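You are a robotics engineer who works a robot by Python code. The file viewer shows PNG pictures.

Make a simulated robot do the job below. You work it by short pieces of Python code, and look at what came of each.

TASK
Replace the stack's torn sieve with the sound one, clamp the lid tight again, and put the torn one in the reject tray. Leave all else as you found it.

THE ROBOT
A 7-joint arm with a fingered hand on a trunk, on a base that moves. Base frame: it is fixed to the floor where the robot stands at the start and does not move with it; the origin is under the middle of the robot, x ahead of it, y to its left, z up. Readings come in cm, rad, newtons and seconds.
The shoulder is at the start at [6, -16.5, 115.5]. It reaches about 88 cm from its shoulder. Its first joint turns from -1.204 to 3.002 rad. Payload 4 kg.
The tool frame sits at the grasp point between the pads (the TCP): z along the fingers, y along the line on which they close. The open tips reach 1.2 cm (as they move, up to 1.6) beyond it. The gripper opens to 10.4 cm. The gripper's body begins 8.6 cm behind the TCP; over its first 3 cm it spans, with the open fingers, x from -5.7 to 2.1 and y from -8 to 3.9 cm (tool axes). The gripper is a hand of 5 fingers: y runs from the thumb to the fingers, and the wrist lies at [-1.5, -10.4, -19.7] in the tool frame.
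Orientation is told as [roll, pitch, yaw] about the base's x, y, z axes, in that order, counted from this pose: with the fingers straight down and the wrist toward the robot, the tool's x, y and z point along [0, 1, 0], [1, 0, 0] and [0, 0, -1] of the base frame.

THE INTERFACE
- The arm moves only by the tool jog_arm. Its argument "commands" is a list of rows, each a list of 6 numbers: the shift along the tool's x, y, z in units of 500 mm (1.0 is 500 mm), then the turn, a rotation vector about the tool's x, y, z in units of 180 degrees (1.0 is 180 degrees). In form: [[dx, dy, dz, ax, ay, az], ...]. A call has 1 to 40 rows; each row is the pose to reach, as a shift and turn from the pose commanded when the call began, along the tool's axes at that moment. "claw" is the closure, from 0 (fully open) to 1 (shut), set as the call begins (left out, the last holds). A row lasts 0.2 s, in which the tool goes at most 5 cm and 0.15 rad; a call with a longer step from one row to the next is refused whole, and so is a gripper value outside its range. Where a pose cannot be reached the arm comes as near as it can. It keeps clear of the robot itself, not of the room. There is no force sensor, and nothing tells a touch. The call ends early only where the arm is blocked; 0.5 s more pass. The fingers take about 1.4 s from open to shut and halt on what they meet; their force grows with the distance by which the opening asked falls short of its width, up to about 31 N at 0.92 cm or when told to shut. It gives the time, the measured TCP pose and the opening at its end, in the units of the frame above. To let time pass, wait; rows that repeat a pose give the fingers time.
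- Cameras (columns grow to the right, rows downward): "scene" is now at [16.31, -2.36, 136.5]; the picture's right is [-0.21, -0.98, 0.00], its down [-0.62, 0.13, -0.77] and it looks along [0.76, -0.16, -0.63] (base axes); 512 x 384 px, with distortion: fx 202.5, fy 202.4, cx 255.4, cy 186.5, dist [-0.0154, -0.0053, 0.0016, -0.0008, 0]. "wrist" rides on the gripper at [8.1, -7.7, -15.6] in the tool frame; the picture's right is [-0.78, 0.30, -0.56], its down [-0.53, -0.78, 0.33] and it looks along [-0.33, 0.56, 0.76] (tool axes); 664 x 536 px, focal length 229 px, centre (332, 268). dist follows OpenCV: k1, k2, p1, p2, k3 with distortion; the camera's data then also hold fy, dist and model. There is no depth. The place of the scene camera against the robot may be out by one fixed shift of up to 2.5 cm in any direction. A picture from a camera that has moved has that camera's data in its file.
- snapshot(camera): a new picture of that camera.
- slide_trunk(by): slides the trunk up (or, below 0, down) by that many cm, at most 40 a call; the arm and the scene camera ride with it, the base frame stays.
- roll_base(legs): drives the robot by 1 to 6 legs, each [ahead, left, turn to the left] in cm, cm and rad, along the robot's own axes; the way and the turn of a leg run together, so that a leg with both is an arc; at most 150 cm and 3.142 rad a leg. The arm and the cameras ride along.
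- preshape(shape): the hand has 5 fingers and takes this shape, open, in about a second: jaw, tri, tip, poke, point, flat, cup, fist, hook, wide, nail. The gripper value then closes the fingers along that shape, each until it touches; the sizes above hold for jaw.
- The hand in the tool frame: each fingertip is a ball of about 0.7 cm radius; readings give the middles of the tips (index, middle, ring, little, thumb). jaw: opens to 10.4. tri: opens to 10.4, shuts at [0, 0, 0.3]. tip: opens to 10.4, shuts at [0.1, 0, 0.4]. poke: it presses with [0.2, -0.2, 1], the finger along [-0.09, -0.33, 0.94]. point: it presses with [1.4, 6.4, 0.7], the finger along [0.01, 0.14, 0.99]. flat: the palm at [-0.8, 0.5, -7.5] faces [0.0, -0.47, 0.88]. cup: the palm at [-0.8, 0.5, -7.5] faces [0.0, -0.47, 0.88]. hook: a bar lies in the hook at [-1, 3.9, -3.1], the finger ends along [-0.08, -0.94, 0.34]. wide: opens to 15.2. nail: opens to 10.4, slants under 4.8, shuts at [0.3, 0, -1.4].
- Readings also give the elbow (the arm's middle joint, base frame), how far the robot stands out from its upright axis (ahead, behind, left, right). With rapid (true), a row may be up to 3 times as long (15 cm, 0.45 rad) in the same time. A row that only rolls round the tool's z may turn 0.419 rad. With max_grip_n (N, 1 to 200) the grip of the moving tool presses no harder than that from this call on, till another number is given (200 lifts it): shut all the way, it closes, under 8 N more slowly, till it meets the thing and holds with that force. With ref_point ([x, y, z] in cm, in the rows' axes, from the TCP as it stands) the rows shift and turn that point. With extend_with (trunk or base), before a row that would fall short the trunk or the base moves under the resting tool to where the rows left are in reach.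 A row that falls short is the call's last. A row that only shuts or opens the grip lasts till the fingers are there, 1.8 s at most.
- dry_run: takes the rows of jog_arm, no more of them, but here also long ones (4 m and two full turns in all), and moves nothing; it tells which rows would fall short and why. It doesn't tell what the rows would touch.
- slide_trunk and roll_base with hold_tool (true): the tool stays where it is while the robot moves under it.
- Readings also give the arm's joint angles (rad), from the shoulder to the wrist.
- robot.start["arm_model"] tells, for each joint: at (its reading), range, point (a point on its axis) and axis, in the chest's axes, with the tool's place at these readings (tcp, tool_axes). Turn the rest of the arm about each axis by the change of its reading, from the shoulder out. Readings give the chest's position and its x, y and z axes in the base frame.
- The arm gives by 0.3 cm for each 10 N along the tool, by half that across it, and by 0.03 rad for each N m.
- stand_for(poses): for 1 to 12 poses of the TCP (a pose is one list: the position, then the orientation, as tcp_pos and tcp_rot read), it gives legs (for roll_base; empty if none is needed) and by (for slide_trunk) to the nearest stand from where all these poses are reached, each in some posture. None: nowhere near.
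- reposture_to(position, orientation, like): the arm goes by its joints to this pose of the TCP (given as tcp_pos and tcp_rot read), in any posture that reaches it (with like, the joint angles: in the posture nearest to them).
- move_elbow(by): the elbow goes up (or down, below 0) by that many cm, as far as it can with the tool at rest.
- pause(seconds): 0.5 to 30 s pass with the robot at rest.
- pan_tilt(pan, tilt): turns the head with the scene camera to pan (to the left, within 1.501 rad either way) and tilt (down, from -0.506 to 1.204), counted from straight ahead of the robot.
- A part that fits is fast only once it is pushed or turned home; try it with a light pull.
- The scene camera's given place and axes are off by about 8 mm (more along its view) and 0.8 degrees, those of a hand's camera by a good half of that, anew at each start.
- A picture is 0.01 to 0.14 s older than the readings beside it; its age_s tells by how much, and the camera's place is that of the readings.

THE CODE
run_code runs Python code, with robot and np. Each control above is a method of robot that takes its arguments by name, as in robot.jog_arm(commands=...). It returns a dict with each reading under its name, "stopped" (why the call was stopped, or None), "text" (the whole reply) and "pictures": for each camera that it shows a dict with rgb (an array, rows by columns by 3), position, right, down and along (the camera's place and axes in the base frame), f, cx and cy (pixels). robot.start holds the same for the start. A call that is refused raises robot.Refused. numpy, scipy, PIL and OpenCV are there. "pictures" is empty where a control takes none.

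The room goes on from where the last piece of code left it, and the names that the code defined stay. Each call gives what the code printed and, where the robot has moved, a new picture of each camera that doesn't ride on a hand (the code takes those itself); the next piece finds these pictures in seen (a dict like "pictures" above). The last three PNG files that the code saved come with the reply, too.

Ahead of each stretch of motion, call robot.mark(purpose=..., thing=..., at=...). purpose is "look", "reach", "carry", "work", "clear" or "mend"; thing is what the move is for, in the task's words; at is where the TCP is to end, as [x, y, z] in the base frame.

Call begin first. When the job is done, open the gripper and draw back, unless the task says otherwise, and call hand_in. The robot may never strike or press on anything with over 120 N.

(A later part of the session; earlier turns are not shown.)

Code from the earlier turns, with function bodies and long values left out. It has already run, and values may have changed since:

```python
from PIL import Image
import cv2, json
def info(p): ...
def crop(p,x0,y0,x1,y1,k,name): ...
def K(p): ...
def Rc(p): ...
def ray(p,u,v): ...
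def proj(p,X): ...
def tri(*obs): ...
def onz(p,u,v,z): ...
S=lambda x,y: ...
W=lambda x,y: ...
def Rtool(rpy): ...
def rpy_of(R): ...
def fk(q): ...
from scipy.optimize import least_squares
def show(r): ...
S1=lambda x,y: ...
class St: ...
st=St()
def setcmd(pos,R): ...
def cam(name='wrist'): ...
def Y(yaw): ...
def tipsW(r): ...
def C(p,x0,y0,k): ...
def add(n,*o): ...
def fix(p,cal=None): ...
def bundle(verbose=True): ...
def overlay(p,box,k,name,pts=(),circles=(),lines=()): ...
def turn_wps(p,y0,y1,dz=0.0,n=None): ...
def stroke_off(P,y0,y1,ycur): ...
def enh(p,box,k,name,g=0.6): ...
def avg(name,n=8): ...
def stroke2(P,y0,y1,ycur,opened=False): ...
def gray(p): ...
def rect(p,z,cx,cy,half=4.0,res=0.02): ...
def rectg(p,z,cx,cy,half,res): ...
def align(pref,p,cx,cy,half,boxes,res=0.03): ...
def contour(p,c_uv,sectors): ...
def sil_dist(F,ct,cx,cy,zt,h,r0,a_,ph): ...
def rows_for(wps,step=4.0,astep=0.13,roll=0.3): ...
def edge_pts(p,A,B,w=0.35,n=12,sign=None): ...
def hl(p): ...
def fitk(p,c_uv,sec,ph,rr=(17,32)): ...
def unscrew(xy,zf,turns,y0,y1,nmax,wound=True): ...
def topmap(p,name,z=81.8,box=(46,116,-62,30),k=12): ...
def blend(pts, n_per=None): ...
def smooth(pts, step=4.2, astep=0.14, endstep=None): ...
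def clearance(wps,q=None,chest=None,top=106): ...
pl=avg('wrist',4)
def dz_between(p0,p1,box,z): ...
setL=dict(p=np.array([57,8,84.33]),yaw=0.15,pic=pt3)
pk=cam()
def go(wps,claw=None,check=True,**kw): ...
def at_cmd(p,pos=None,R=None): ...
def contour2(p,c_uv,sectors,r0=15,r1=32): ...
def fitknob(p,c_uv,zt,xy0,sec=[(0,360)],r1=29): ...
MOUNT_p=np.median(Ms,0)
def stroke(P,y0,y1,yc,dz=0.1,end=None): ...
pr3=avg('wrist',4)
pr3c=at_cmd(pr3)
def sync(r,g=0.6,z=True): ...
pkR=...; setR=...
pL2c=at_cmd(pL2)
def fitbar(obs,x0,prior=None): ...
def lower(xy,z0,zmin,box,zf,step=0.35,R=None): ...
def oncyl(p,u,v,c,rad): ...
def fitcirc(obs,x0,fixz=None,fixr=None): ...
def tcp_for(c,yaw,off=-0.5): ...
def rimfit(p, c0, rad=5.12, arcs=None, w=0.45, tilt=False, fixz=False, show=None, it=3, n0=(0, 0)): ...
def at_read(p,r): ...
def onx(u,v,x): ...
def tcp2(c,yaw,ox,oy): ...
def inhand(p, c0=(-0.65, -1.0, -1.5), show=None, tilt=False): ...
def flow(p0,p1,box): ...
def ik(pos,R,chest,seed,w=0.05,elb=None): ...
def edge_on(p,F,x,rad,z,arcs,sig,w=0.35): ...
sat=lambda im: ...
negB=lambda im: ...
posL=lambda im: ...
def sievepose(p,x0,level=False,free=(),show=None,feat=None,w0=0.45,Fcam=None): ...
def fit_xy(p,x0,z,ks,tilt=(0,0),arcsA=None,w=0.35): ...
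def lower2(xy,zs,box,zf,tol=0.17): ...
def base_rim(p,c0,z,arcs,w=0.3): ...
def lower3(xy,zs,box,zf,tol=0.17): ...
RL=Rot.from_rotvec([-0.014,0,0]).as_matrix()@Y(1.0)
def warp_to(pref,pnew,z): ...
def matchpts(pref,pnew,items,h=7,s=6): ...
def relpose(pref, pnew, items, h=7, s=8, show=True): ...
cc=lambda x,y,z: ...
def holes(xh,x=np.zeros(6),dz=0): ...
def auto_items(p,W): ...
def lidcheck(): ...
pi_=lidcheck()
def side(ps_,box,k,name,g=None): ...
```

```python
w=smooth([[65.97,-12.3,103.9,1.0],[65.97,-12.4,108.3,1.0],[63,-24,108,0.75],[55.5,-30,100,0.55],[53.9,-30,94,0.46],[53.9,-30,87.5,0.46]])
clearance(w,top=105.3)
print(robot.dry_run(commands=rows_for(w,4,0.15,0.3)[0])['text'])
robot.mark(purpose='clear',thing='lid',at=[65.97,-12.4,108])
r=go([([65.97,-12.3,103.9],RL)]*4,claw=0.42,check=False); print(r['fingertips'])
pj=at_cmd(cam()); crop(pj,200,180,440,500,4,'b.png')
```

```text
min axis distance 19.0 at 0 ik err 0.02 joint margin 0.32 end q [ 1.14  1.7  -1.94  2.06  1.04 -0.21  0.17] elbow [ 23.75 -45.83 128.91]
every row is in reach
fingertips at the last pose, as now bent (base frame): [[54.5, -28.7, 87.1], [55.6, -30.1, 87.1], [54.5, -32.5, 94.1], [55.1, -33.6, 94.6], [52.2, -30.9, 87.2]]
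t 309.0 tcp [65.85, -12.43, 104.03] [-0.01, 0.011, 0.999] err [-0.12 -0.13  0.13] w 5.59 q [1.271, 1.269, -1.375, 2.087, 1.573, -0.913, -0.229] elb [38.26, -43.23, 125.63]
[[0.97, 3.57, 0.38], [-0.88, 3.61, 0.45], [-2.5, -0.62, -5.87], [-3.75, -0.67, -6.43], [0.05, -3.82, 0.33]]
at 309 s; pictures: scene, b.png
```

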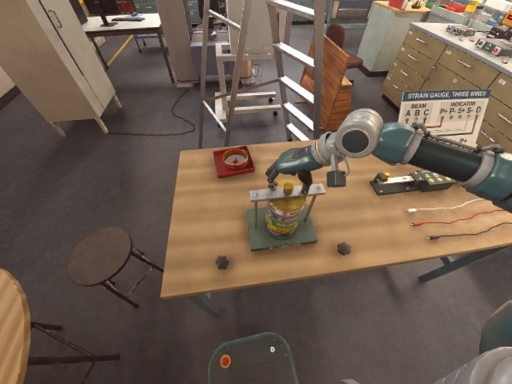

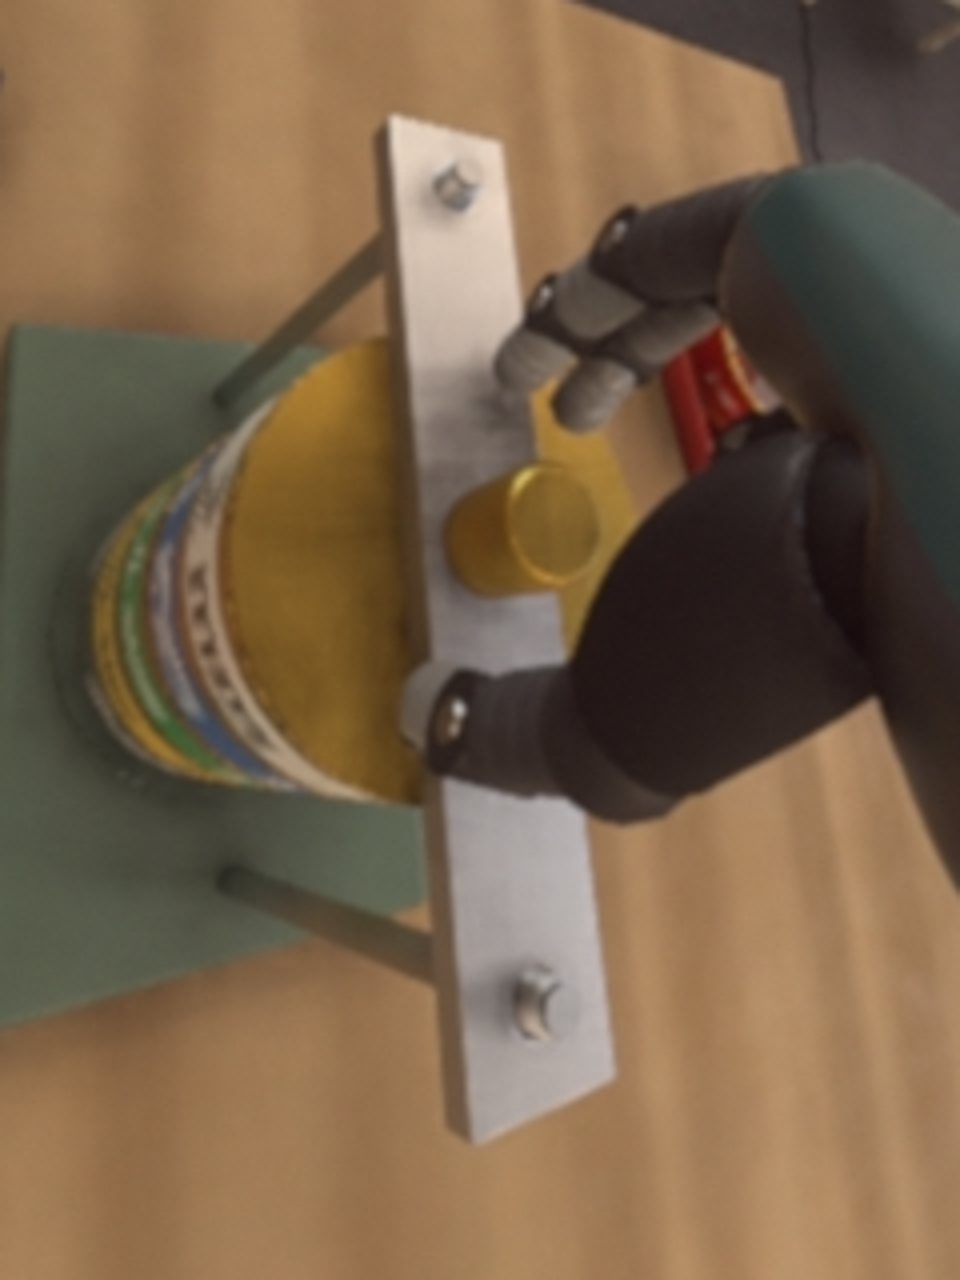

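```python
w=smooth([[65.97,-12.3,103.9,1.0],[65.97,-12.4,108.3,1.0],[62,-26,108,0.75],[55,-31,101,0.55],[53.9,-30,94,0.46],[53.9,-30,87.3,0.46]])
robot.mark(purpose='reach',thing='right clamp knob',at=[53.9,-30,84.4])
r=go(w,astep=0.15)
pk2=at_cmd(avg('wrist',4)); pkRc=at_cmd(pkR,setR['p'],Y(setR['yaw']))
side([pk2,pkR],(250,240,400,390),4,'a.png',0.6)
```

```text
t 311.7 tcp [53.93, -30.07, 87.43] [0.0, -0.003, 0.462] err [ 0.03 -0.07  0.13] w 5.93 q [1.096, 1.705, -1.901, 2.065, 1.051, -0.206, 0.159] elb [23.54, -45.19, 128.7]
at 312 s; pictures: scene, a.png
```

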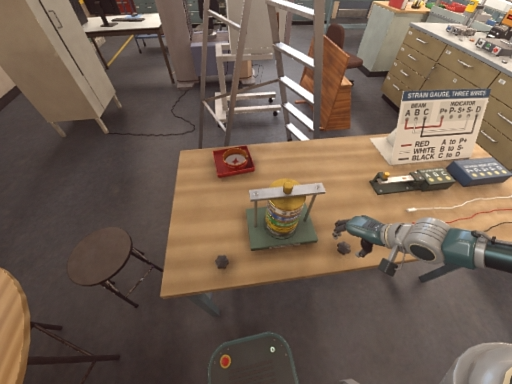

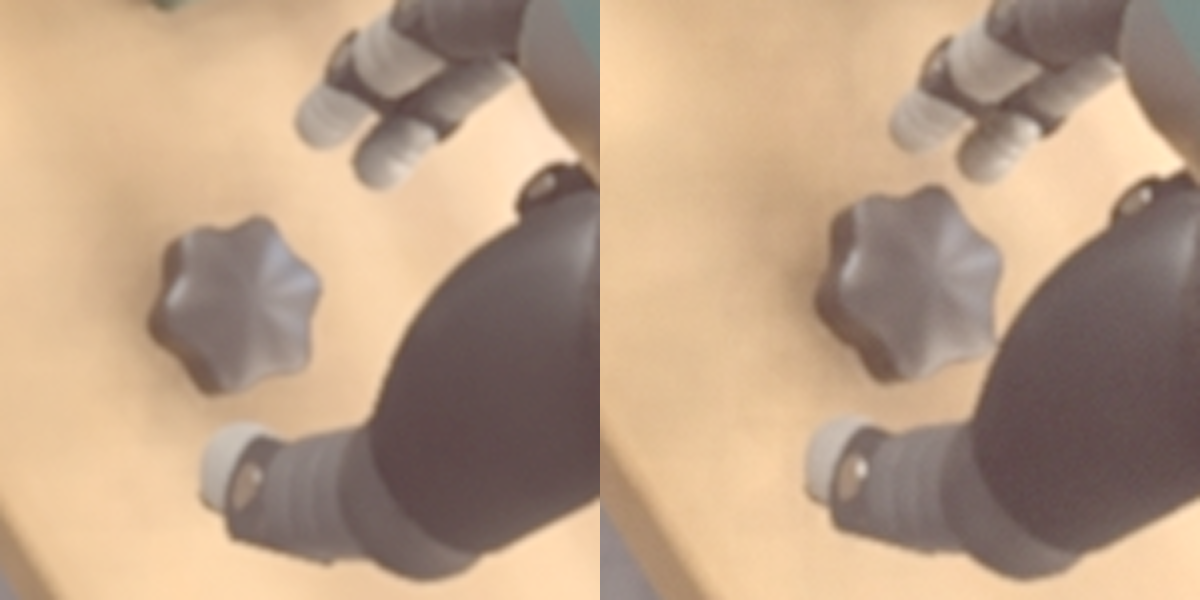

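```python
def fitknob2(p,c_uv,xy0,z0,sec=[(0,360)],r0=15,r1=29):
    ct=contour2(p,c_uv,sec,r0,r1); F=fix(p); best=None
    for p0 in np.radians([0,-15,-30,-45]):
        s2=least_squares(lambda x:sil_dist(F,ct,x[0],x[1],x[3],1.28,1.9,0.15,x[2]),[xy0[0],xy0[1],p0,z0],loss='soft_l1',f_scale=0.03)
        if best is None or s2.cost<best.cost: best=s2
    return best.x[[0,1,3]],np.degrees(best.x[2]).round(1),np.median(abs(best.fun)).round(3)
for zt in (84.6,84.75):
    print(fitknob(pk2,(309,316),zt,(53.9,-30)),fitknob(pkRc,(327,311),zt,(53.9,-30),sec=[(50,360)]))
print(fitknob2(pk2,(309,316),(53.9,-30),84.7),fitknob2(pkRc,(327,311),(53.9,-30),84.7,sec=[(50,360)]))
print(st.p)
```

```text
(array([ 53.99, -29.97]), np.float64(-23.0), np.float64(0.04)) (array([ 54.14, -30.11]), np.float64(-23.3), np.float64(0.033))
(array([ 53.9 , -29.94]), np.float64(-22.8), np.float64(0.053)) (array([ 54.05, -30.08]), np.float64(-23.4), np.float64(0.036))
(array([ 54.14, -30.02,  84.34]), np.float64(-23.0), np.float64(0.024)) (array([ 54.24, -30.13,  84.45]), np.float64(-23.1), np.float64(0.032))
[ 53.9 -30.   87.3]
at 312 s; pictures: none, as the robot has not moved
```

```python
r=go([([53.85,-29.92,84.33],Y(0.46),1.5)],check=False)
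p0=at_cmd(cam())
r=go([(st.p.copy(),None)],claw=1.0,max_grip_n=200,check=False); print(r['fingertips'])
p1=at_cmd(avg('wrist',3)); gR=dict(p=st.p.copy(),R=st.R.copy(),open=p0,shut=p1)
robot.mark(purpose='carry',thing='right clamp knob',at=[65.57,-20.9,105.45])
r=go([(st.p+[0,0,3.5],None,2.0)],check=False); print(r['fingertips'])
p2=at_cmd(avg('wrist',4)); gR['up']=p2
side([p0,p1],(270,240,400,390),5,'a.png',0.6); side([p2,pr3],(270,240,400,390),5,'b.png',0.6)
```

```text
t 313.2 tcp [53.94, -30.05, 84.25] [0.0, -0.001, 0.462] err [ 0.09 -0.13 -0.08] w 5.93 q [1.178, 1.635, -2.066, 2.0, 0.716, -0.143, 0.48] elb [25.67, -45.5, 127.91]
t 314.8 tcp [53.97, -30.05, 84.27] [-0.001, -0.003, 0.462] err [ 0.12 -0.13 -0.06] w 3.26 q [1.178, 1.635, -2.066, 2.0, 0.716, -0.143, 0.48] elb [25.67, -45.5, 127.91]
[[0.78, 2.14, 0.42], [-0.86, 2.1, 0.44], [-2.5, -0.76, -5.73], [-3.62, -0.8, -6.34], [-0.01, -2.76, 0.29]]
t 315.7 tcp [53.94, -29.86, 87.71] [-0.001, -0.002, 0.464] err [ 0.09  0.06 -0.12] w 2.88 q [1.068, 1.714, -1.871, 2.077, 1.031, -0.209, 0.178] elb [23.54, -45.32, 129.12]
[[0.78, 2.14, 0.42], [-0.86, 2.1, 0.44], [-2.48, -0.72, -6.32], [-3.6, -0.59, -6.96], [0.13, -2.58, 0.29]]
at 316 s; pictures: scene, a.png, b.png
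```

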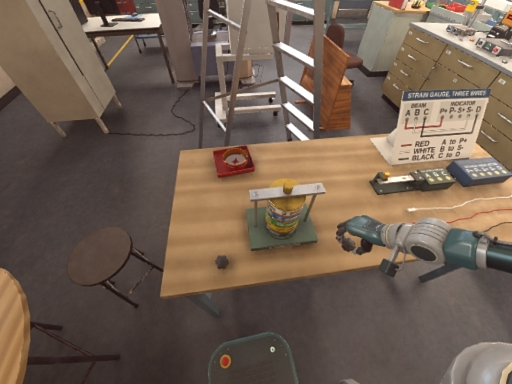

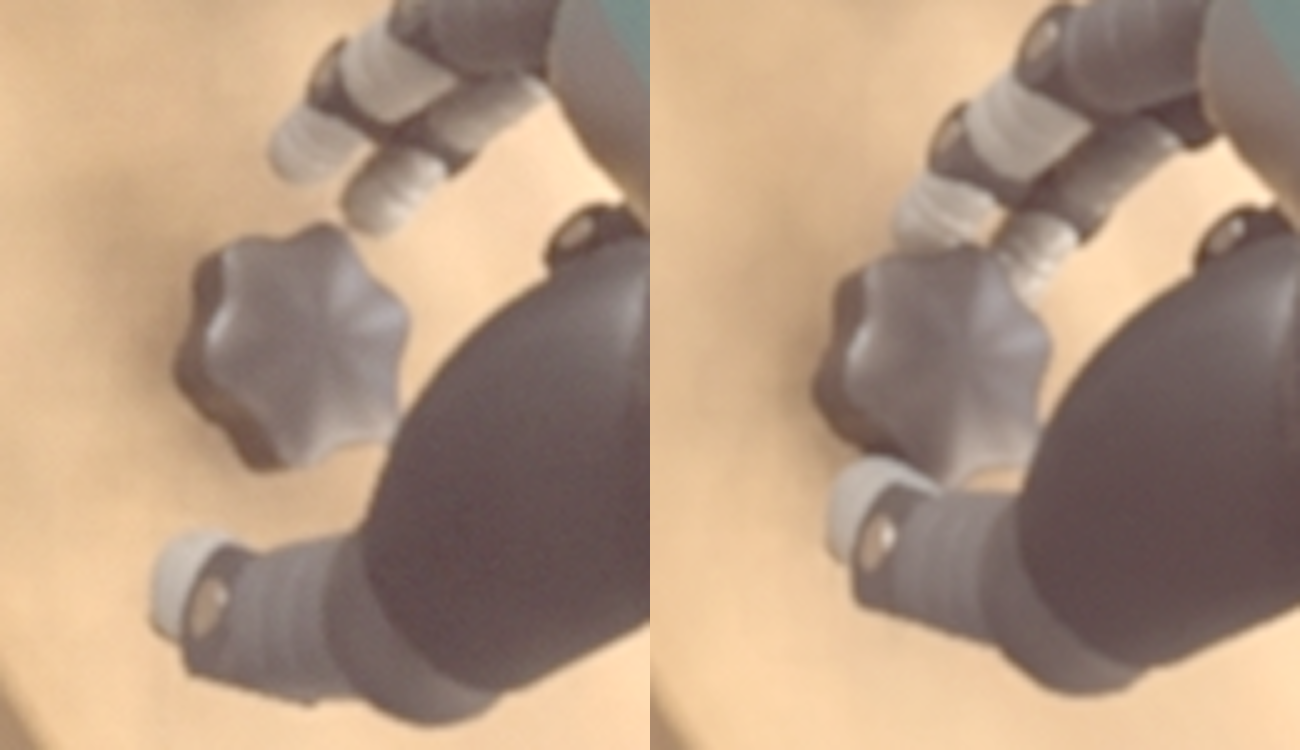

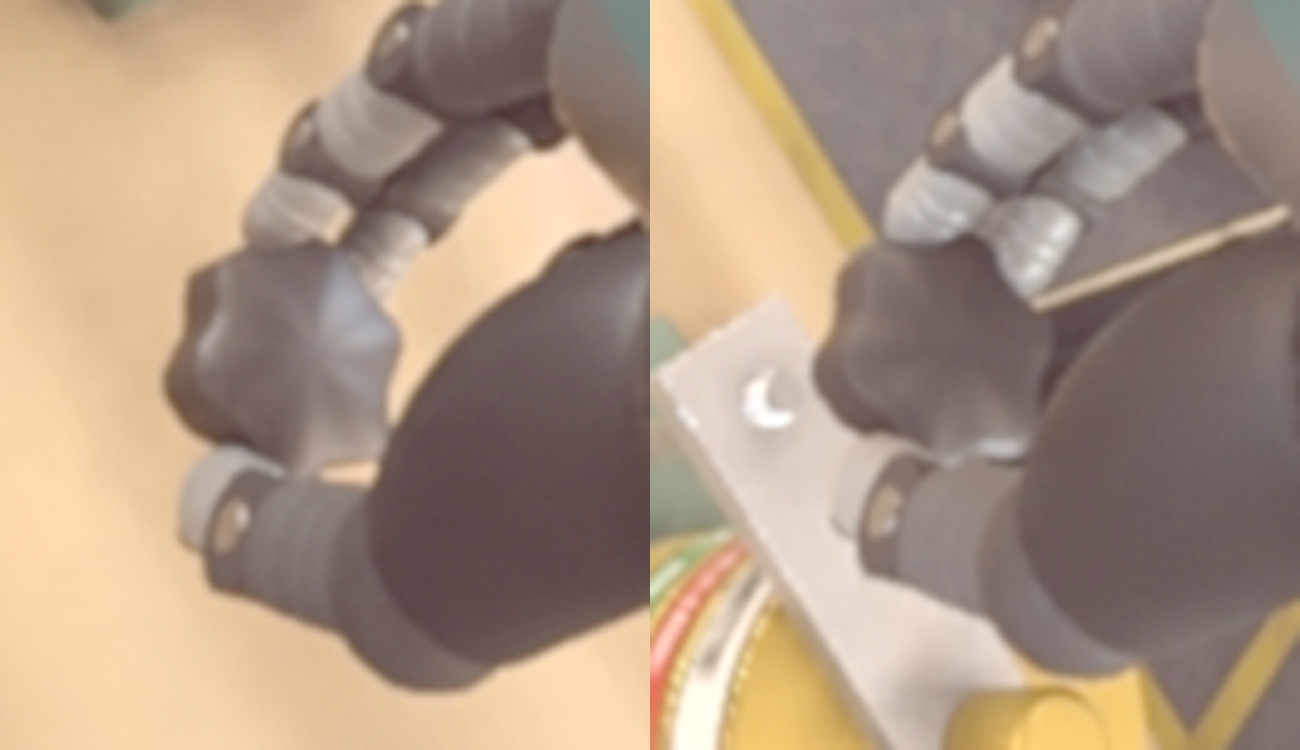

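```python
sec=[(-45,20),(140,240)]
def inhand(p,pos,R,sec=sec,c=(326,312)):
    q=at_cmd(p,pos,R); xy,ph,e=fitknob(q,c,pos[2]+0.2,pos[:2],sec=sec,r1=28)
    yaw=np.degrees(np.arctan2(R[1,1],R[0,1]))
    return (R.T@np.r_[xy-np.array(pos[:2]),0])[:2].round(2),round((ph-yaw)%60,1),e
I=np.array([0,0,100.])
print('open',inhand(p0,I,Y(0),sec=[(-45,20),(70,280)]),'shut',inhand(p1,I,Y(0)),'up',inhand(p2,I,Y(0)))
print('pr3',inhand(pr3,I,Y(0),sec=[(140,240)]),inhand(p2,I,Y(0),sec=[(140,240)]),'setR',inhand(setR['pic'],I,Y(0)),'setL',inhand(setL['pic'],I,Y(0)))
print(pr3c['position'],pr3['position'])
PR=np.array([65.57,-20.9,105.45])
for yh,yl in [(3.6,-1.64),(3.3,-1.2),(3.8,-1.44)]:
    w=smooth([[*st.p,0.46],[54.5,-30,100,1.1],[59,-28,108,2.0],[65.57,-20.9,108.3,yh]],astep=0.14)
    w2=w+[(PR,Y(yh))]+turn_wps(PR,yh,yl)
    rows=rows_for(w2,99,9,9)[0]
    print(yh,yl,len(rows),robot.dry_run(commands=rows[:40])['text'][:300]); clearance(w2,top=102)
```

```text
open (array([-0.24,  0.34]), np.float64(10.6), np.float64(0.024)) shut (array([-0.2 , -0.08]), np.float64(8.6), np.float64(0.024)) up (array([-0.18,  0.  ]), np.float64(8.8), np.float64(0.041))
pr3 (array([-0.15,  0.12]), np.float64(6.9), np.float64(0.023)) (array([-0.21,  0.01]), np.float64(8.6), np.float64(0.026)) setR (array([-0.21,  0.15]), np.float64(10.4), np.float64(0.036)) setL (array([-0.07,  0.09]), np.float64(11.5), np.float64(0.032))
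[ 76.13 -24.79 124.21] [ 76.22 -24.59 124.43]
3.6 -1.64 33 every row is in reach
fingertips at the last pose, as now bent (base frame): [[66.2, -23.1, 105.1], [64.5, -23.0, 105.1], [63.1, -20.1, 111.9], [62.0, -20.1, 112.4], [65.8, -18.4, 105.2]]
min axis distance 18.8 at 31 ik err 0.03 joint margin 0.0 end q [ 1.69  0.91 -1.82  2.01  1.31 -1.99  2.7 ] elbow [ 48.53 -37.47 130.56]
3.3 -1.2 30 every row is in reach
fingertips at the last pose, as now bent (base frame): [[67.0, -22.6, 105.1], [65.5, -23.2, 105.1], [62.9, -21.2, 111.9], [62.0, -21.7, 112.4], [64.7, -18.5, 105.2]]
min axis distance 18.8 at 29 ik err 0.03 joint margin 0.0 end q [ 1.64  1.02 -1.76  2.17  1.06 -1.89  2.3 ] elbow [ 45.6  -39.85 129.32]
3.8 -1.44 34 every row is in reach
fingertips at the last pose, as now bent (base frame): [[66.6, -22.9, 105.1], [64.9, -23.2, 105.1], [63.0, -20.6, 111.9], [61.9, -20.8, 112.4], [65.3, -18.4, 105.2]]
min axis distance 18.8 at 24 ik err 0.03 joint margin 0.0 end q [ 1.73  0.95 -1.87  2.08  1.22 -1.92  2.54] elbow [ 47.48 -38.3  131.2 ]
at 316 s; pictures: scene
```

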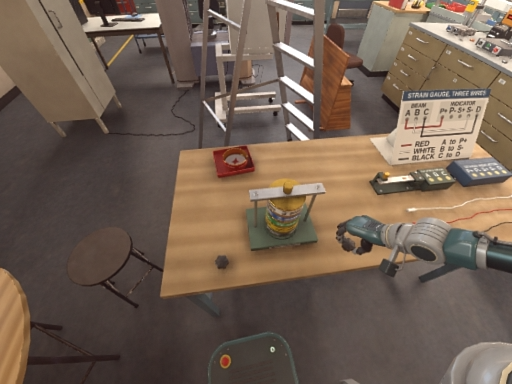

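```python
w=smooth([[*st.p,0.46],[54.5,-30,100,1.1],[59,-28,108,2.0],[65.57,-20.9,108.3,3.6]],astep=0.14)
r=go(w,astep=0.15); print(r['text'])
p3=at_cmd(avg('wrist',6))
side([p3,pr3],(230,230,400,420),4,'a.png',0.6)
```

```text
t 321.6 tcp [65.57, -20.83, 108.39] [-0.005, 0.002, -2.684] err [0.   0.07 0.09] w 2.66 q [1.845, 0.831, -1.953, 1.646, 1.946, -1.995, -2.805] elb [49.99, -35.08, 133.85]
clock: 321.6
tcp_pos: [65.57, -20.83, 108.39]
tcp_rot: [-0.005, 0.002, -2.684]
grip_width: 2.66
shape: tri
fingertips: [[0.87, 1.97, 0.41], [-0.86, 2.02, 0.4], [-2.53, -0.48, -6.61], [-3.66, -0.61, -7.06], [-0.03, -2.64, 0.38]]
joint angles: [1.845, 0.831, -1.953, 1.646, 1.946, -1.995, -2.805]
elbow: [49.99, -35.08, 133.85]
joints allow a turn about the tool's z of: [5.585, -0.175]
trunk travel left (down, up): [-77.8, 13.2]
robot x, y, heading: [19.78, 4.87, 0.005]
stands out: [60.4, 24.0, 24.0, 48.5]
chest position: [20.45, 4.59, 128.17]
chest axes: [[1.0, 0.0079, -0.0026], [-0.0079, 1.0, 0.003], [0.0027, -0.0029, 1.0]]
head pan, tilt: [-0.202, 0.901]
at 322 s; pictures: scene, a.png
```

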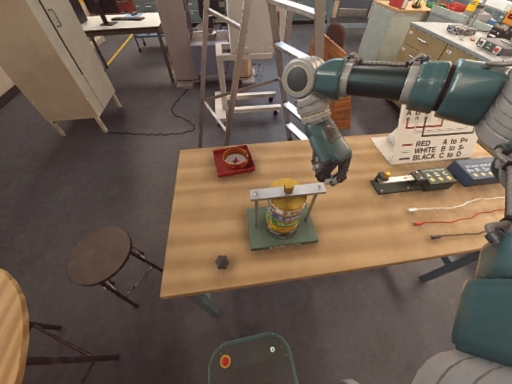

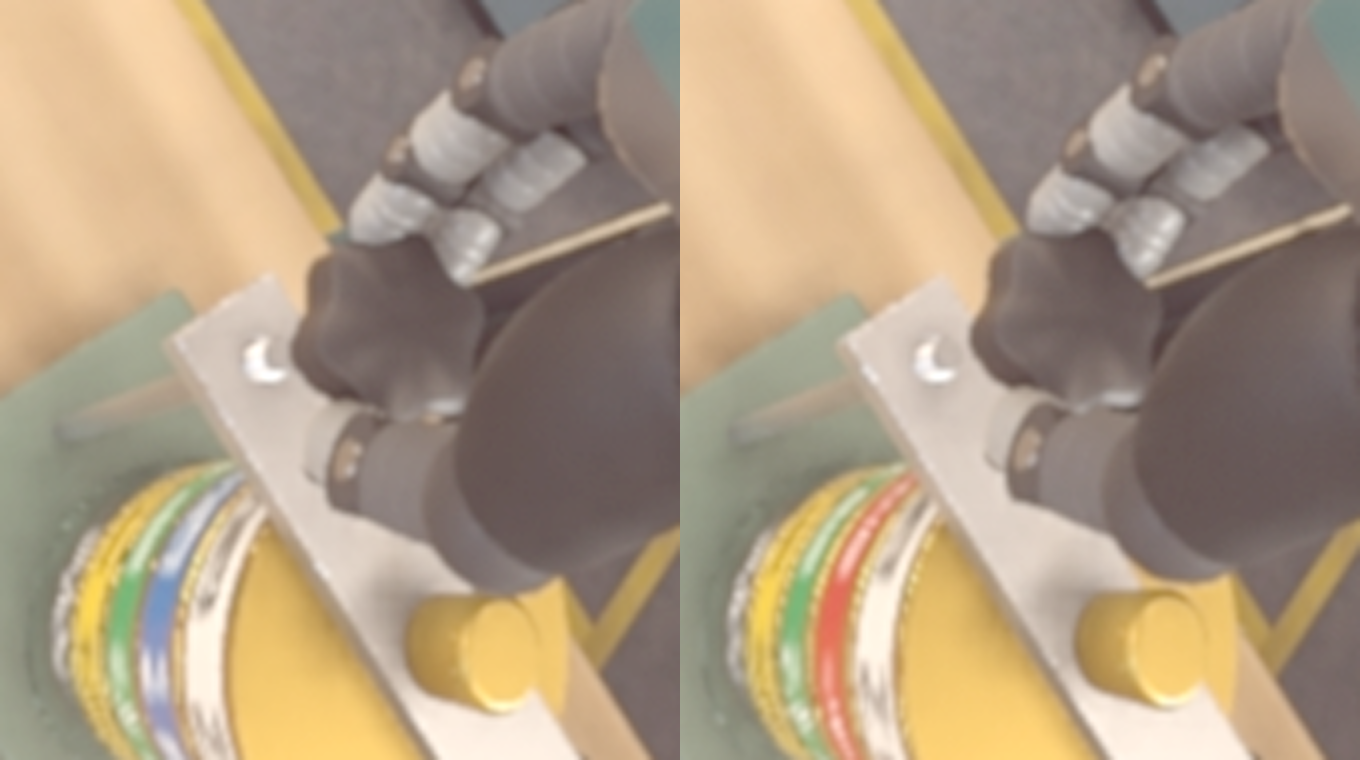

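```python
side([p3,pr3],(280,280,360,345),9,'a.png',0.6)
print('in hand',inhand(p3,I,Y(0),sec=[(140,240)]),inhand(pr3,I,Y(0),sec=[(140,240)]))
print('knob flow pr3->p3',flow(pr3,p3,(300,288,352,336)),'post flow',flow(pr3,p3,(270,298,302,332)))
def tmatch(p0,p1,box,s=5,k=6):
    T=p0['rgb'][box[1]:box[3],box[0]:box[2]].astype('f4'); S=p1['rgb'][box[1]-s:box[3]+s,box[0]-s:box[2]+s].astype('f4')
    m=cv2.matchTemplate(cv2.resize(S,None,fx=k,fy=k,interpolation=cv2.INTER_CUBIC),cv2.resize(T,None,fx=k,fy=k,interpolation=cv2.INTER_CUBIC),cv2.TM_CCOEFF_NORMED)
    _,mx,_,loc=cv2.minMaxLoc(m); return (np.array(loc)/k-s).round(2),round(mx,2)
print('post',tmatch(pr3,p3,(286,311,301,329)),'knob left',tmatch(pr3,p3,(303,296,318,326)),'knob right',tmatch(pr3,p3,(328,320,347,335)))
```

```text
in hand (array([-0.22, -0.03]), np.float64(9.5), np.float64(0.022)) (array([-0.15,  0.12]), np.float64(6.9), np.float64(0.023))
knob flow pr3->p3 [0.07 2.35] post flow [ 2.79 -0.25]
post (array([2.5, 0. ]), 0.92) knob left (array([0.  , 2.67]), 0.99) knob right (array([1.17, 2.17]), 0.94)
at 322 s; pictures: a.png
```

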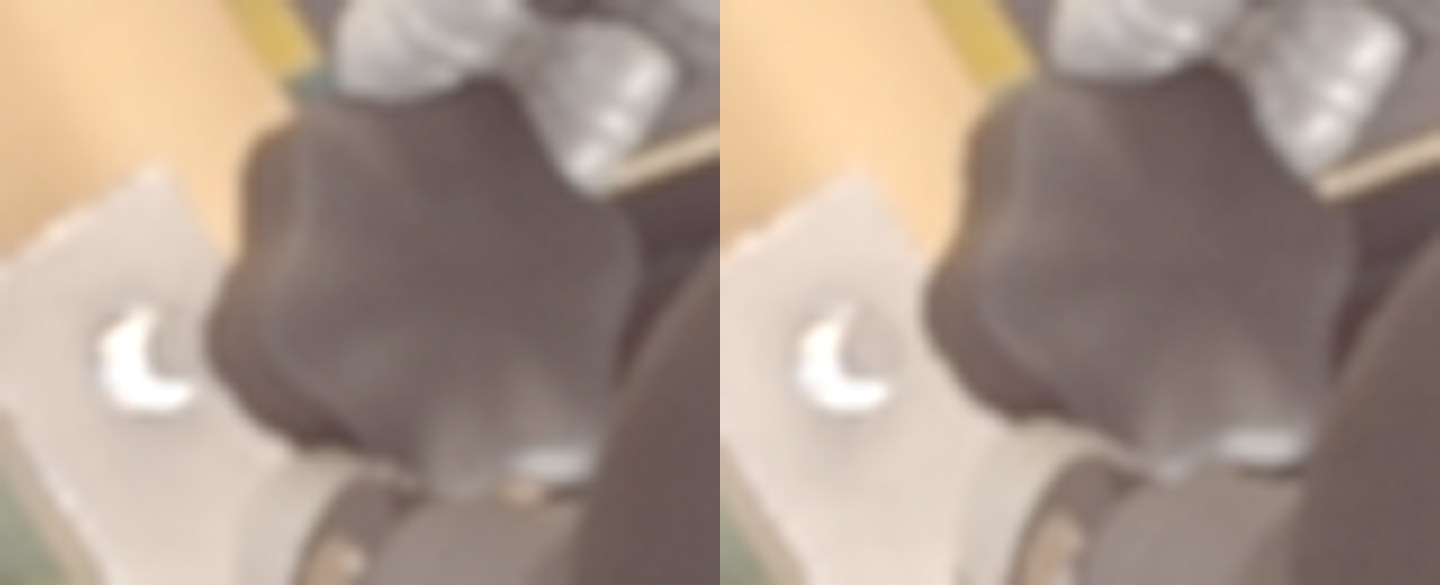

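```python
R36=Y(3.6)
pos_r=pr3c['position']-R36@MOUNT_p; print(pos_r)
post_now=onz(fix(p3),299.3,317.3,103.3); post_ref=onz(fix(pr3c),296.7,317.3,103.3)
k_now=st.p+R36@[-0.21,-0.04,0]; k_ref=pos_r+R36@[-0.15,0.12,0]
print(post_now,k_now,(post_now-k_now)[:2]); print(post_ref,k_ref,(post_ref-k_ref)[:2])
print('left ref',inhand(pl,I,Y(0),sec=[(140,240)]))
overlay(p3,(280,280,360,345),12,'a.png',pts=[post_now],circles=[(post_now,0.5),(post_now-[0,0,.8],0.62),([k_now[0],k_now[1],st.p[2]+.2],2.05)])
```

```text
[ 65.57 -20.9  108.62]
[ 65.52 -21.12 103.3 ] [ 65.51 -20.69 108.3 ] [ 0.01 -0.43]
[ 65.58 -21.24 103.3 ] [ 65.4  -20.82 108.62] [ 0.19 -0.42]
left ref (array([-0.1 ,  0.14]), np.float64(11.9), np.float64(0.019))
at 322 s; pictures: a.png
```

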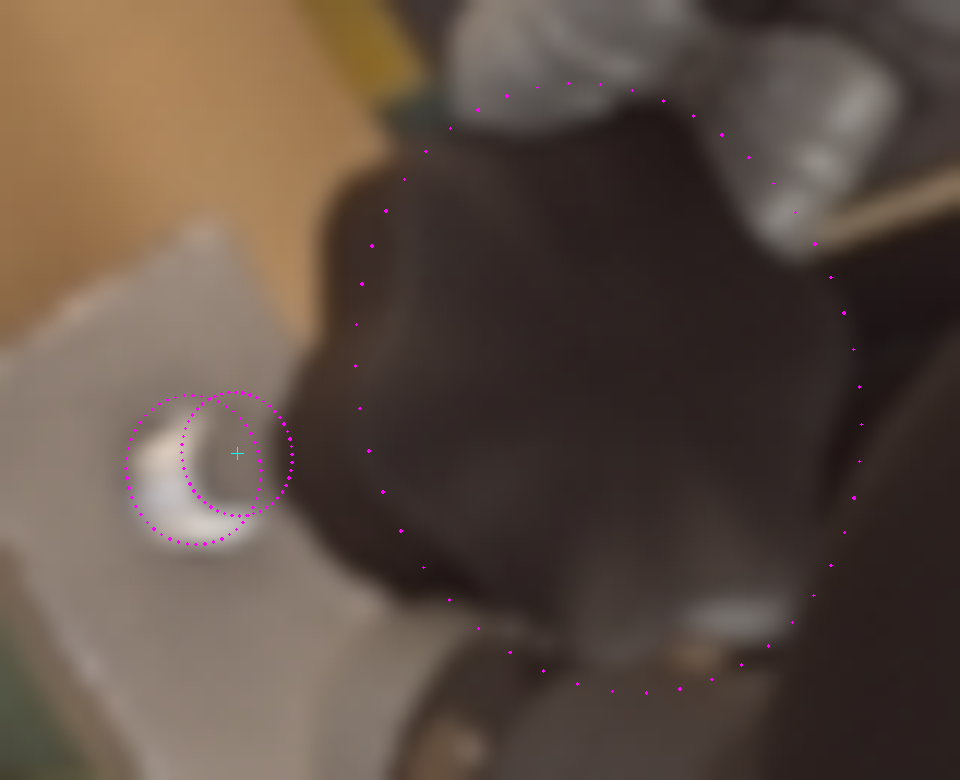

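```python
r=go([([65.54,-21.22,107.2],Y(3.6),1.5),([65.54,-21.22,106.0],Y(3.6),1.2)],check=False)
p4=at_cmd(avg('wrist',6))
side([p3,p4],(250,260,380,420),5,'a.png',0.6)
def barpts(p,uvs,z=102.5): return np.array([onz(fix(p),u,v,z) for u,v in uvs])
crop(p3,260,270,330,340,12,'b.png');crop(p4,260,270,330,340,12,'c.png')
```

```text
t 322.4 tcp [65.53, -21.15, 105.92] [-0.002, 0.0, -2.684] err [-0.01  0.07 -0.08] w 2.66 q [1.833, 0.824, -2.016, 1.641, 1.929, -1.927, -2.826] elb [50.23, -34.88, 133.78]
at 322 s; pictures: scene, a.png, b.png, c.png
```

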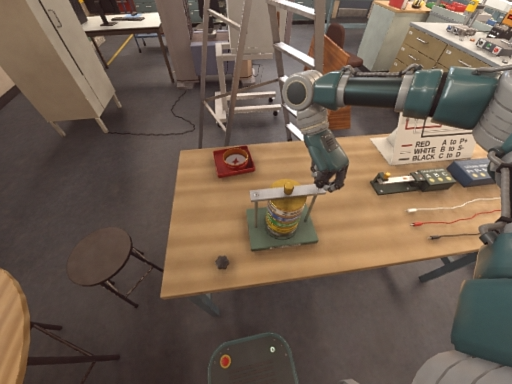

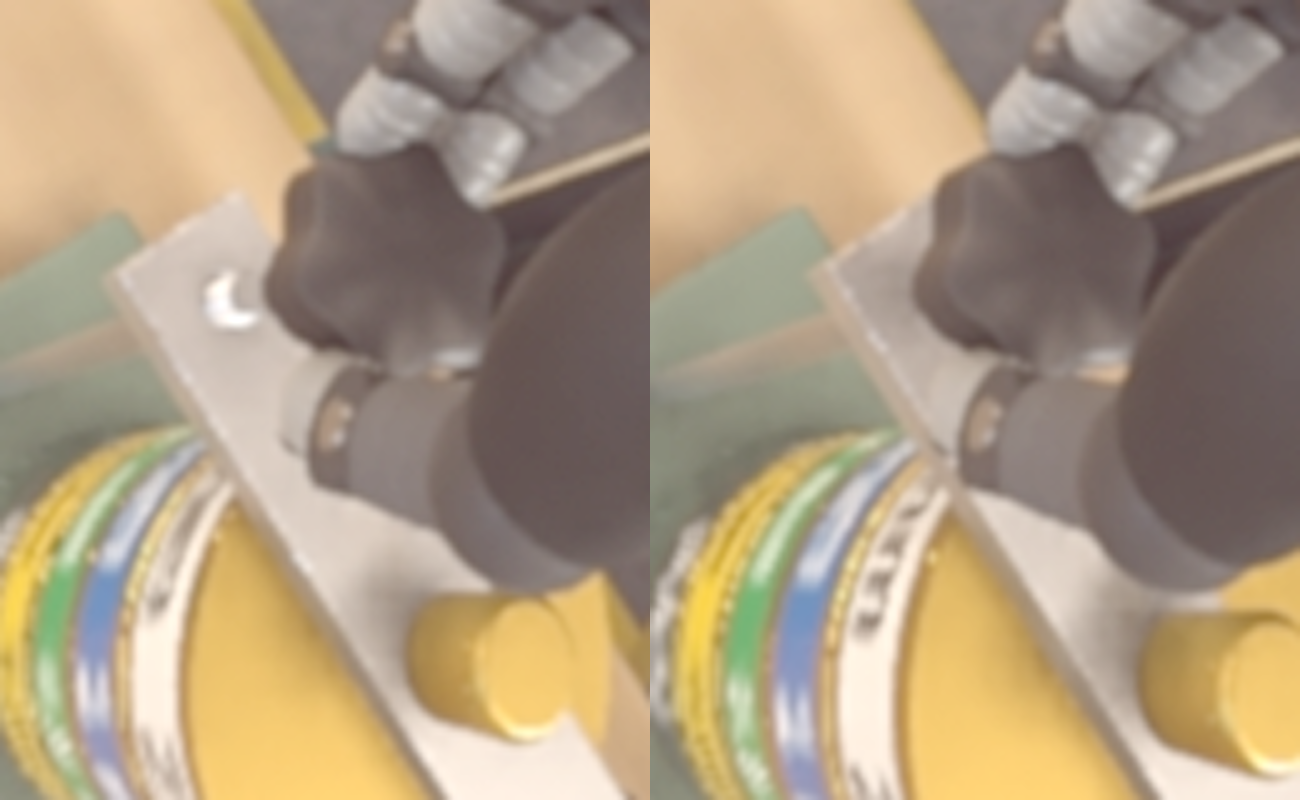

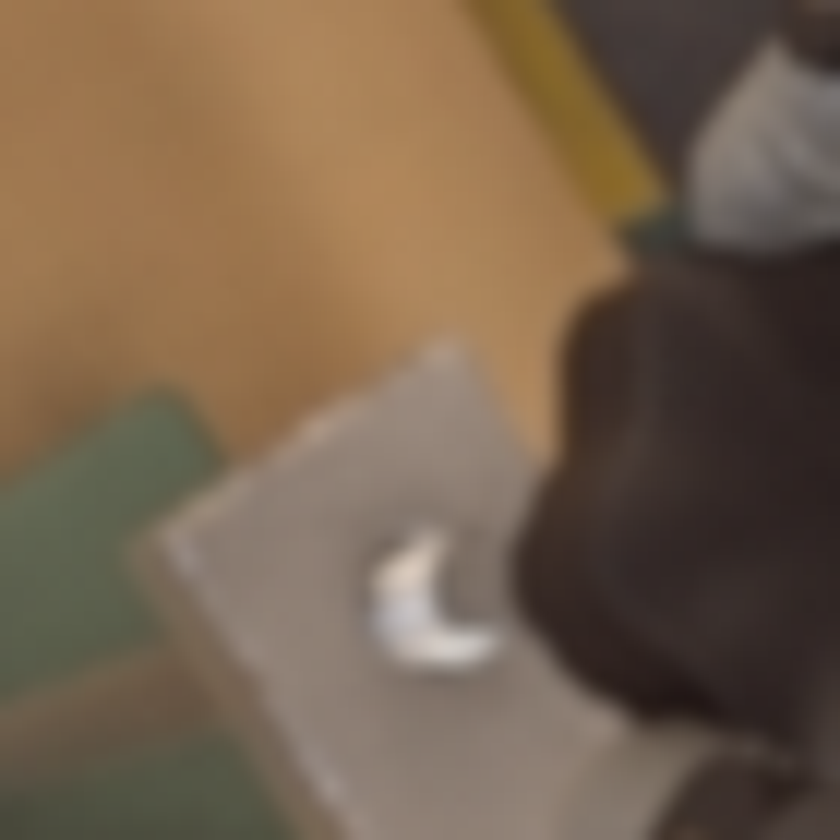

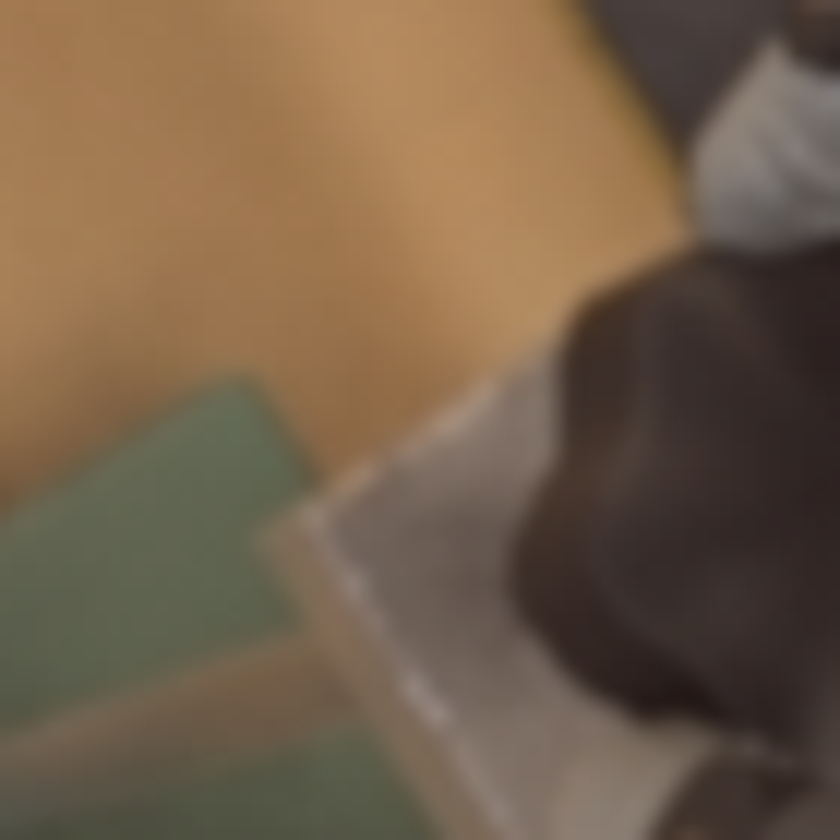

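```python
print(onz(fix(p3),*C(p3,260,270,12)(165,535)[1:],102.5),onz(fix(p4),*C(p4,260,270,12)(303,508)[1:],102.5))
print(onz(fix(p3),*C(p3,250,260,5)(522,667)[1:],105.0),onz(fix(p4),*C(p4,250,260,5)(1270-650,693)[1:],105.0))
M=matchpts(p3,p4,[(285,313,102.5),(280,302,84),(356,392,103.5)],h=5,s=5)
for X,U,mx,d in M: print((onz(fix(p4),*U,X[2])-X).round(2),round(mx,2))
print(inhand(p4,I,Y(0),sec=[(140,240)]))
```

```text
[ 67.14 -22.86 102.5 ] [ 67.09 -22.91 102.5 ]
[ 66.26 -12.72 105.  ] [ 66.2  -12.69 105.  ]
[ 0.13 -0.01  0.  ] 0.87
[-0.05  0.12  0.  ] 0.98
[-0.18  0.12  0.  ] 0.98
(array([-0.22, -0.04]), np.float64(9.4), np.float64(0.024))
at 322 s; pictures: none, as the robot has not moved
```

```python
t=lower3((65.53,-21.22),[105.5,105.2],(262,350,300,410),99,tol=0.12); print(t)
p5=at_cmd(avg('wrist',4)); print(inhand(p5,I,Y(0),sec=[(140,240)]),st.r['fingertips'])
print('knob',tmatch(p4,p5,(303,296,318,326)),tmatch(p4,p5,(328,320,347,335)),'handle',tmatch(p4,p5,(352,382,384,412),s=8))
side([p4,p5],(250,260,380,420),5,'a.png',0.6)
```

```text
cmd 105.5 read [65.5, -21.18, 105.47] [-0.002, 0.0, -2.684] moved -0.242 of -0.5
105.758
(array([-0.22, -0.05]), np.float64(9.2), np.float64(0.023)) [[0.79, 1.97, 0.4], [-0.86, 2.02, 0.4], [-2.53, -0.48, -6.61], [-3.66, -0.61, -7.06], [-0.03, -2.64, 0.38]]
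knob (array([0.  , 0.17]), 0.98) (array([0.17, 0.  ]), 1.0) handle (array([3.  , 1.17]), 0.99)
at 323 s; pictures: scene, a.png
```

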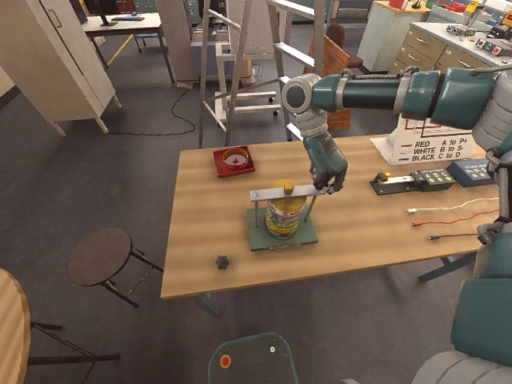

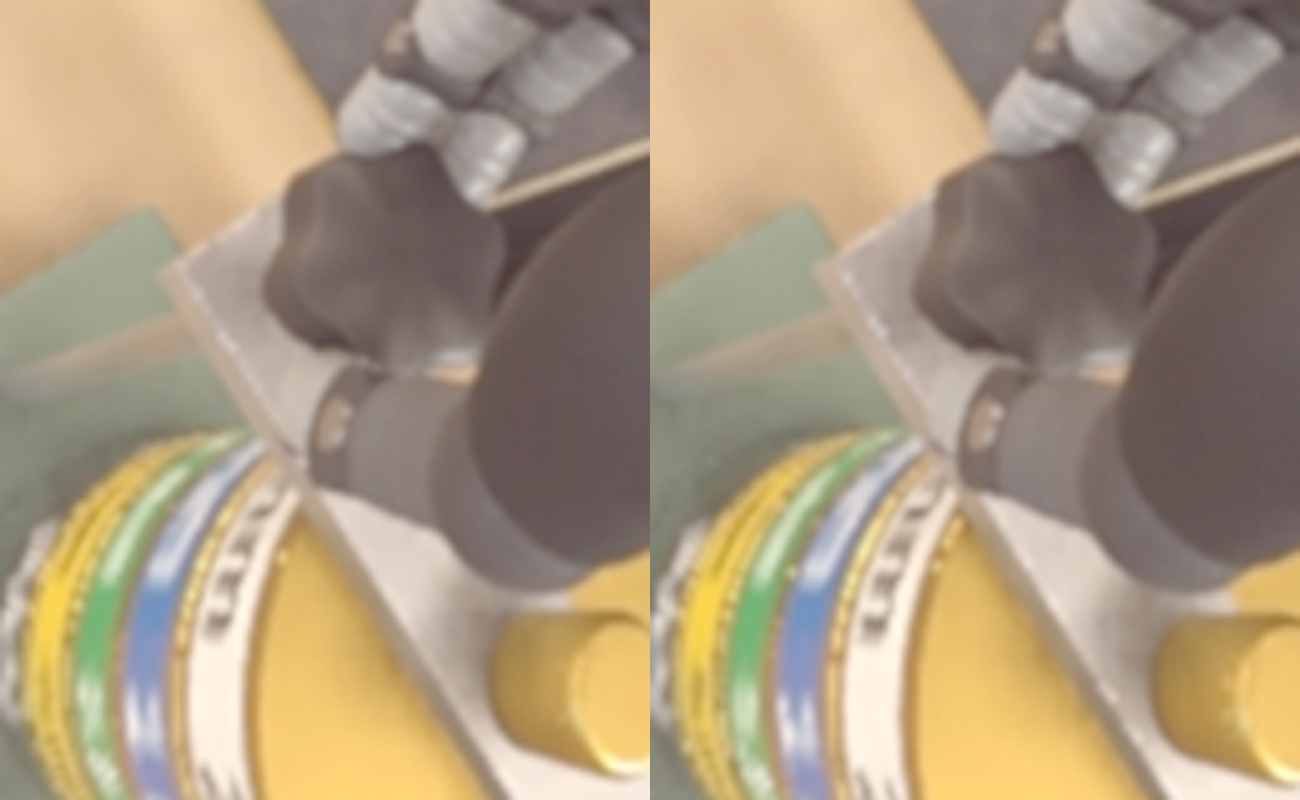

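```python
def dzh(p0,p1,box,z):
    d,mx=tmatch(p0,p1,box,s=8); F=fix(p0); a_=np.array([(box[0]+box[2])/2,(box[1]+box[3])/2]); P=onz(F,*a_,z); j=(proj(F,P+[0,0,0.1])[0]-a_)/0.1
    return round(-(d@j)/(j@j),3),d,mx
print(dzh(p4,p5,(352,382,384,412),104.3),dzh(p4,p5,(278,305,298,330),102.5))
r=go([([65.53,-21.22,105.2],Y(3.6),0.3)],check=False)
p6=at_cmd(avg('wrist',4)); print(inhand(p6,I,Y(0),sec=[(140,240)]),st.r['fingertips'])
print('knob',tmatch(p5,p6,(303,296,318,326)),tmatch(p5,p6,(328,320,347,335)))
print(dzh(p5,p6,(355,383,387,413),104.3),dzh(p5,p6,(280,305,300,330),102.5))
side([p5,p6],(250,260,380,420),5,'a.png',0.6)
```

```text
(np.float64(-0.398), array([3.  , 1.17]), 0.99) (np.float64(-0.225), array([ 0.83, -1.  ]), 0.9)
t 323.6 tcp [65.5, -21.19, 105.44] [-0.003, 0.0, -2.682] err [-0.03  0.03  0.24] w 2.67 q [1.831, 0.819, -2.039, 1.641, 1.929, -1.904, -2.831] elb [50.55, -34.54, 133.92]
(array([-0.22, -0.04]), np.float64(9.1), np.float64(0.019)) [[0.79, 1.97, 0.4], [-0.86, 2.02, 0.4], [-2.53, -0.48, -6.61], [-3.66, -0.61, -7.06], [-0.03, -2.64, 0.38]]
knob (array([ 0.17, -0.17]), 1.0) (array([0., 0.]), 1.0)
(np.float64(-0.021), array([0.17, 0.  ]), 1.0) (np.float64(-0.0), array([0., 0.]), 0.94)
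at 324 s; pictures: scene, a.png
```

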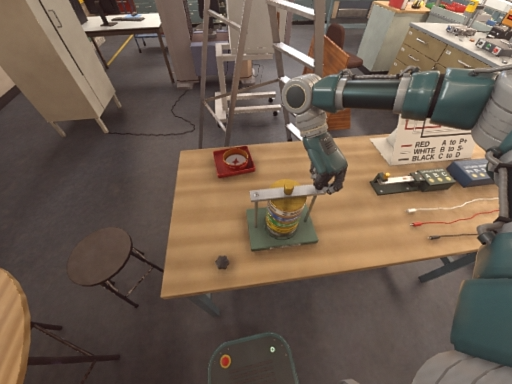

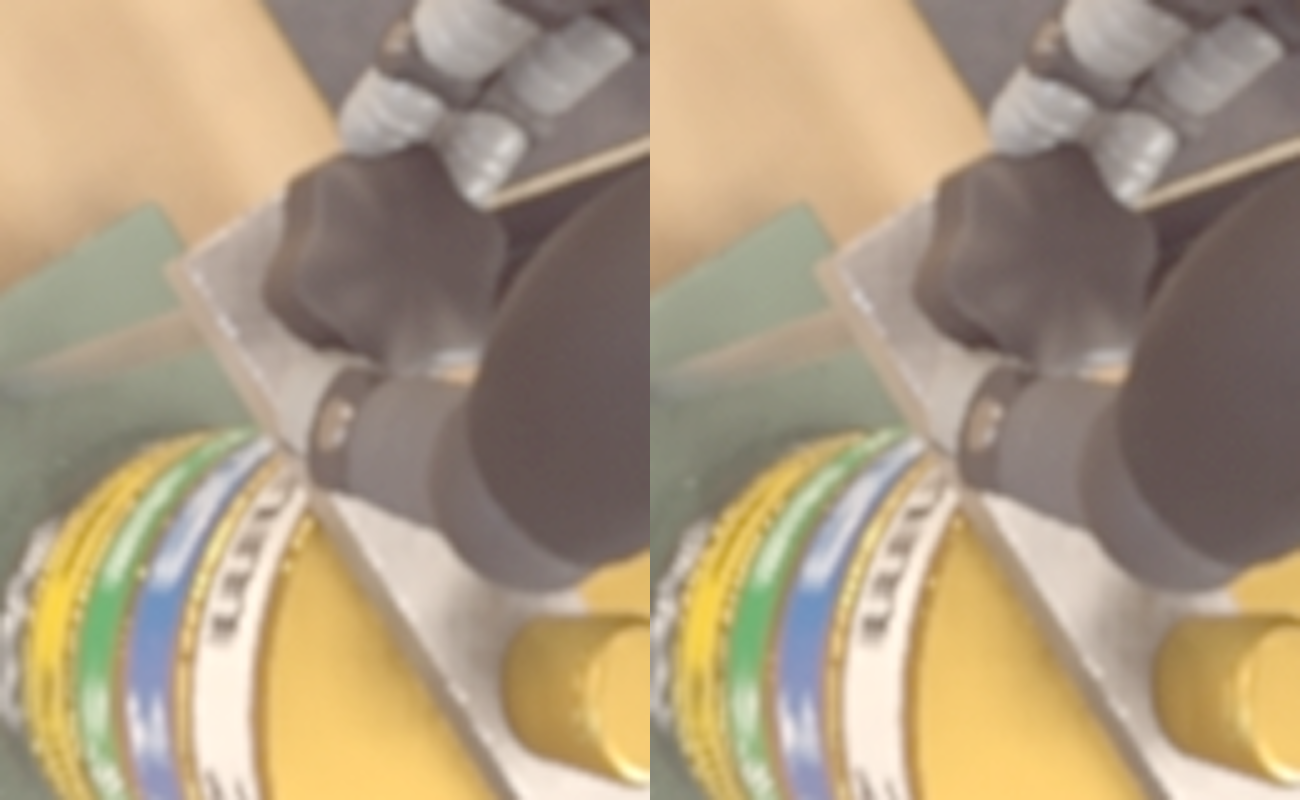

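```python
robot.mark(purpose='work',thing='right clamp knob',at=[65.55,-21.05,104.9])
def orbit(Pc,off,y0,y1,z0,z1,astep=0.145):
    n=int(np.ceil(abs(y1-y0)/astep)); w=[]
    for i in range(1,n+1):
        y=y0+(y1-y0)*i/n; p=np.r_[Pc,z0+(z1-z0)*i/n]-Y(y)@np.r_[off,0]; w.append((p,Y(y),5.0))
    return w
w=orbit((65.5,-21.05),(-0.18,-0.03),3.6,-1.2,105.33,105.22)
print(len(w),w[0][0],w[-1][0])
r=go(w,astep=0.15); print(r['fingertips'])
p7=at_cmd(avg('wrist',4)); print(inhand(p7,I,Y(0),sec=[(140,240)]))
side([p6,p7],(250,240,400,400),4,'a.png',0.6)
```

```text
34 [ 65.53 -21.23 105.33] [ 65.68 -21.01 105.22]
t 330.8 tcp [65.78, -21.01, 105.36] [0.002, -0.004, -1.201] err [0.1  0.   0.14] w 2.53 q [1.887, 0.988, -2.056, 2.178, 1.133, -1.768, 2.375] elb [45.81, -38.68, 134.05]
[[0.79, 1.97, 0.4], [-1.05, 2.06, 0.27], [-2.53, -0.48, -6.61], [-3.66, -0.61, -7.06], [-0.12, -2.47, 0.31]]
(array([-0.28, -0.02]), np.float64(9.4), np.float64(0.025))
at 331 s; pictures: scene, a.png
```

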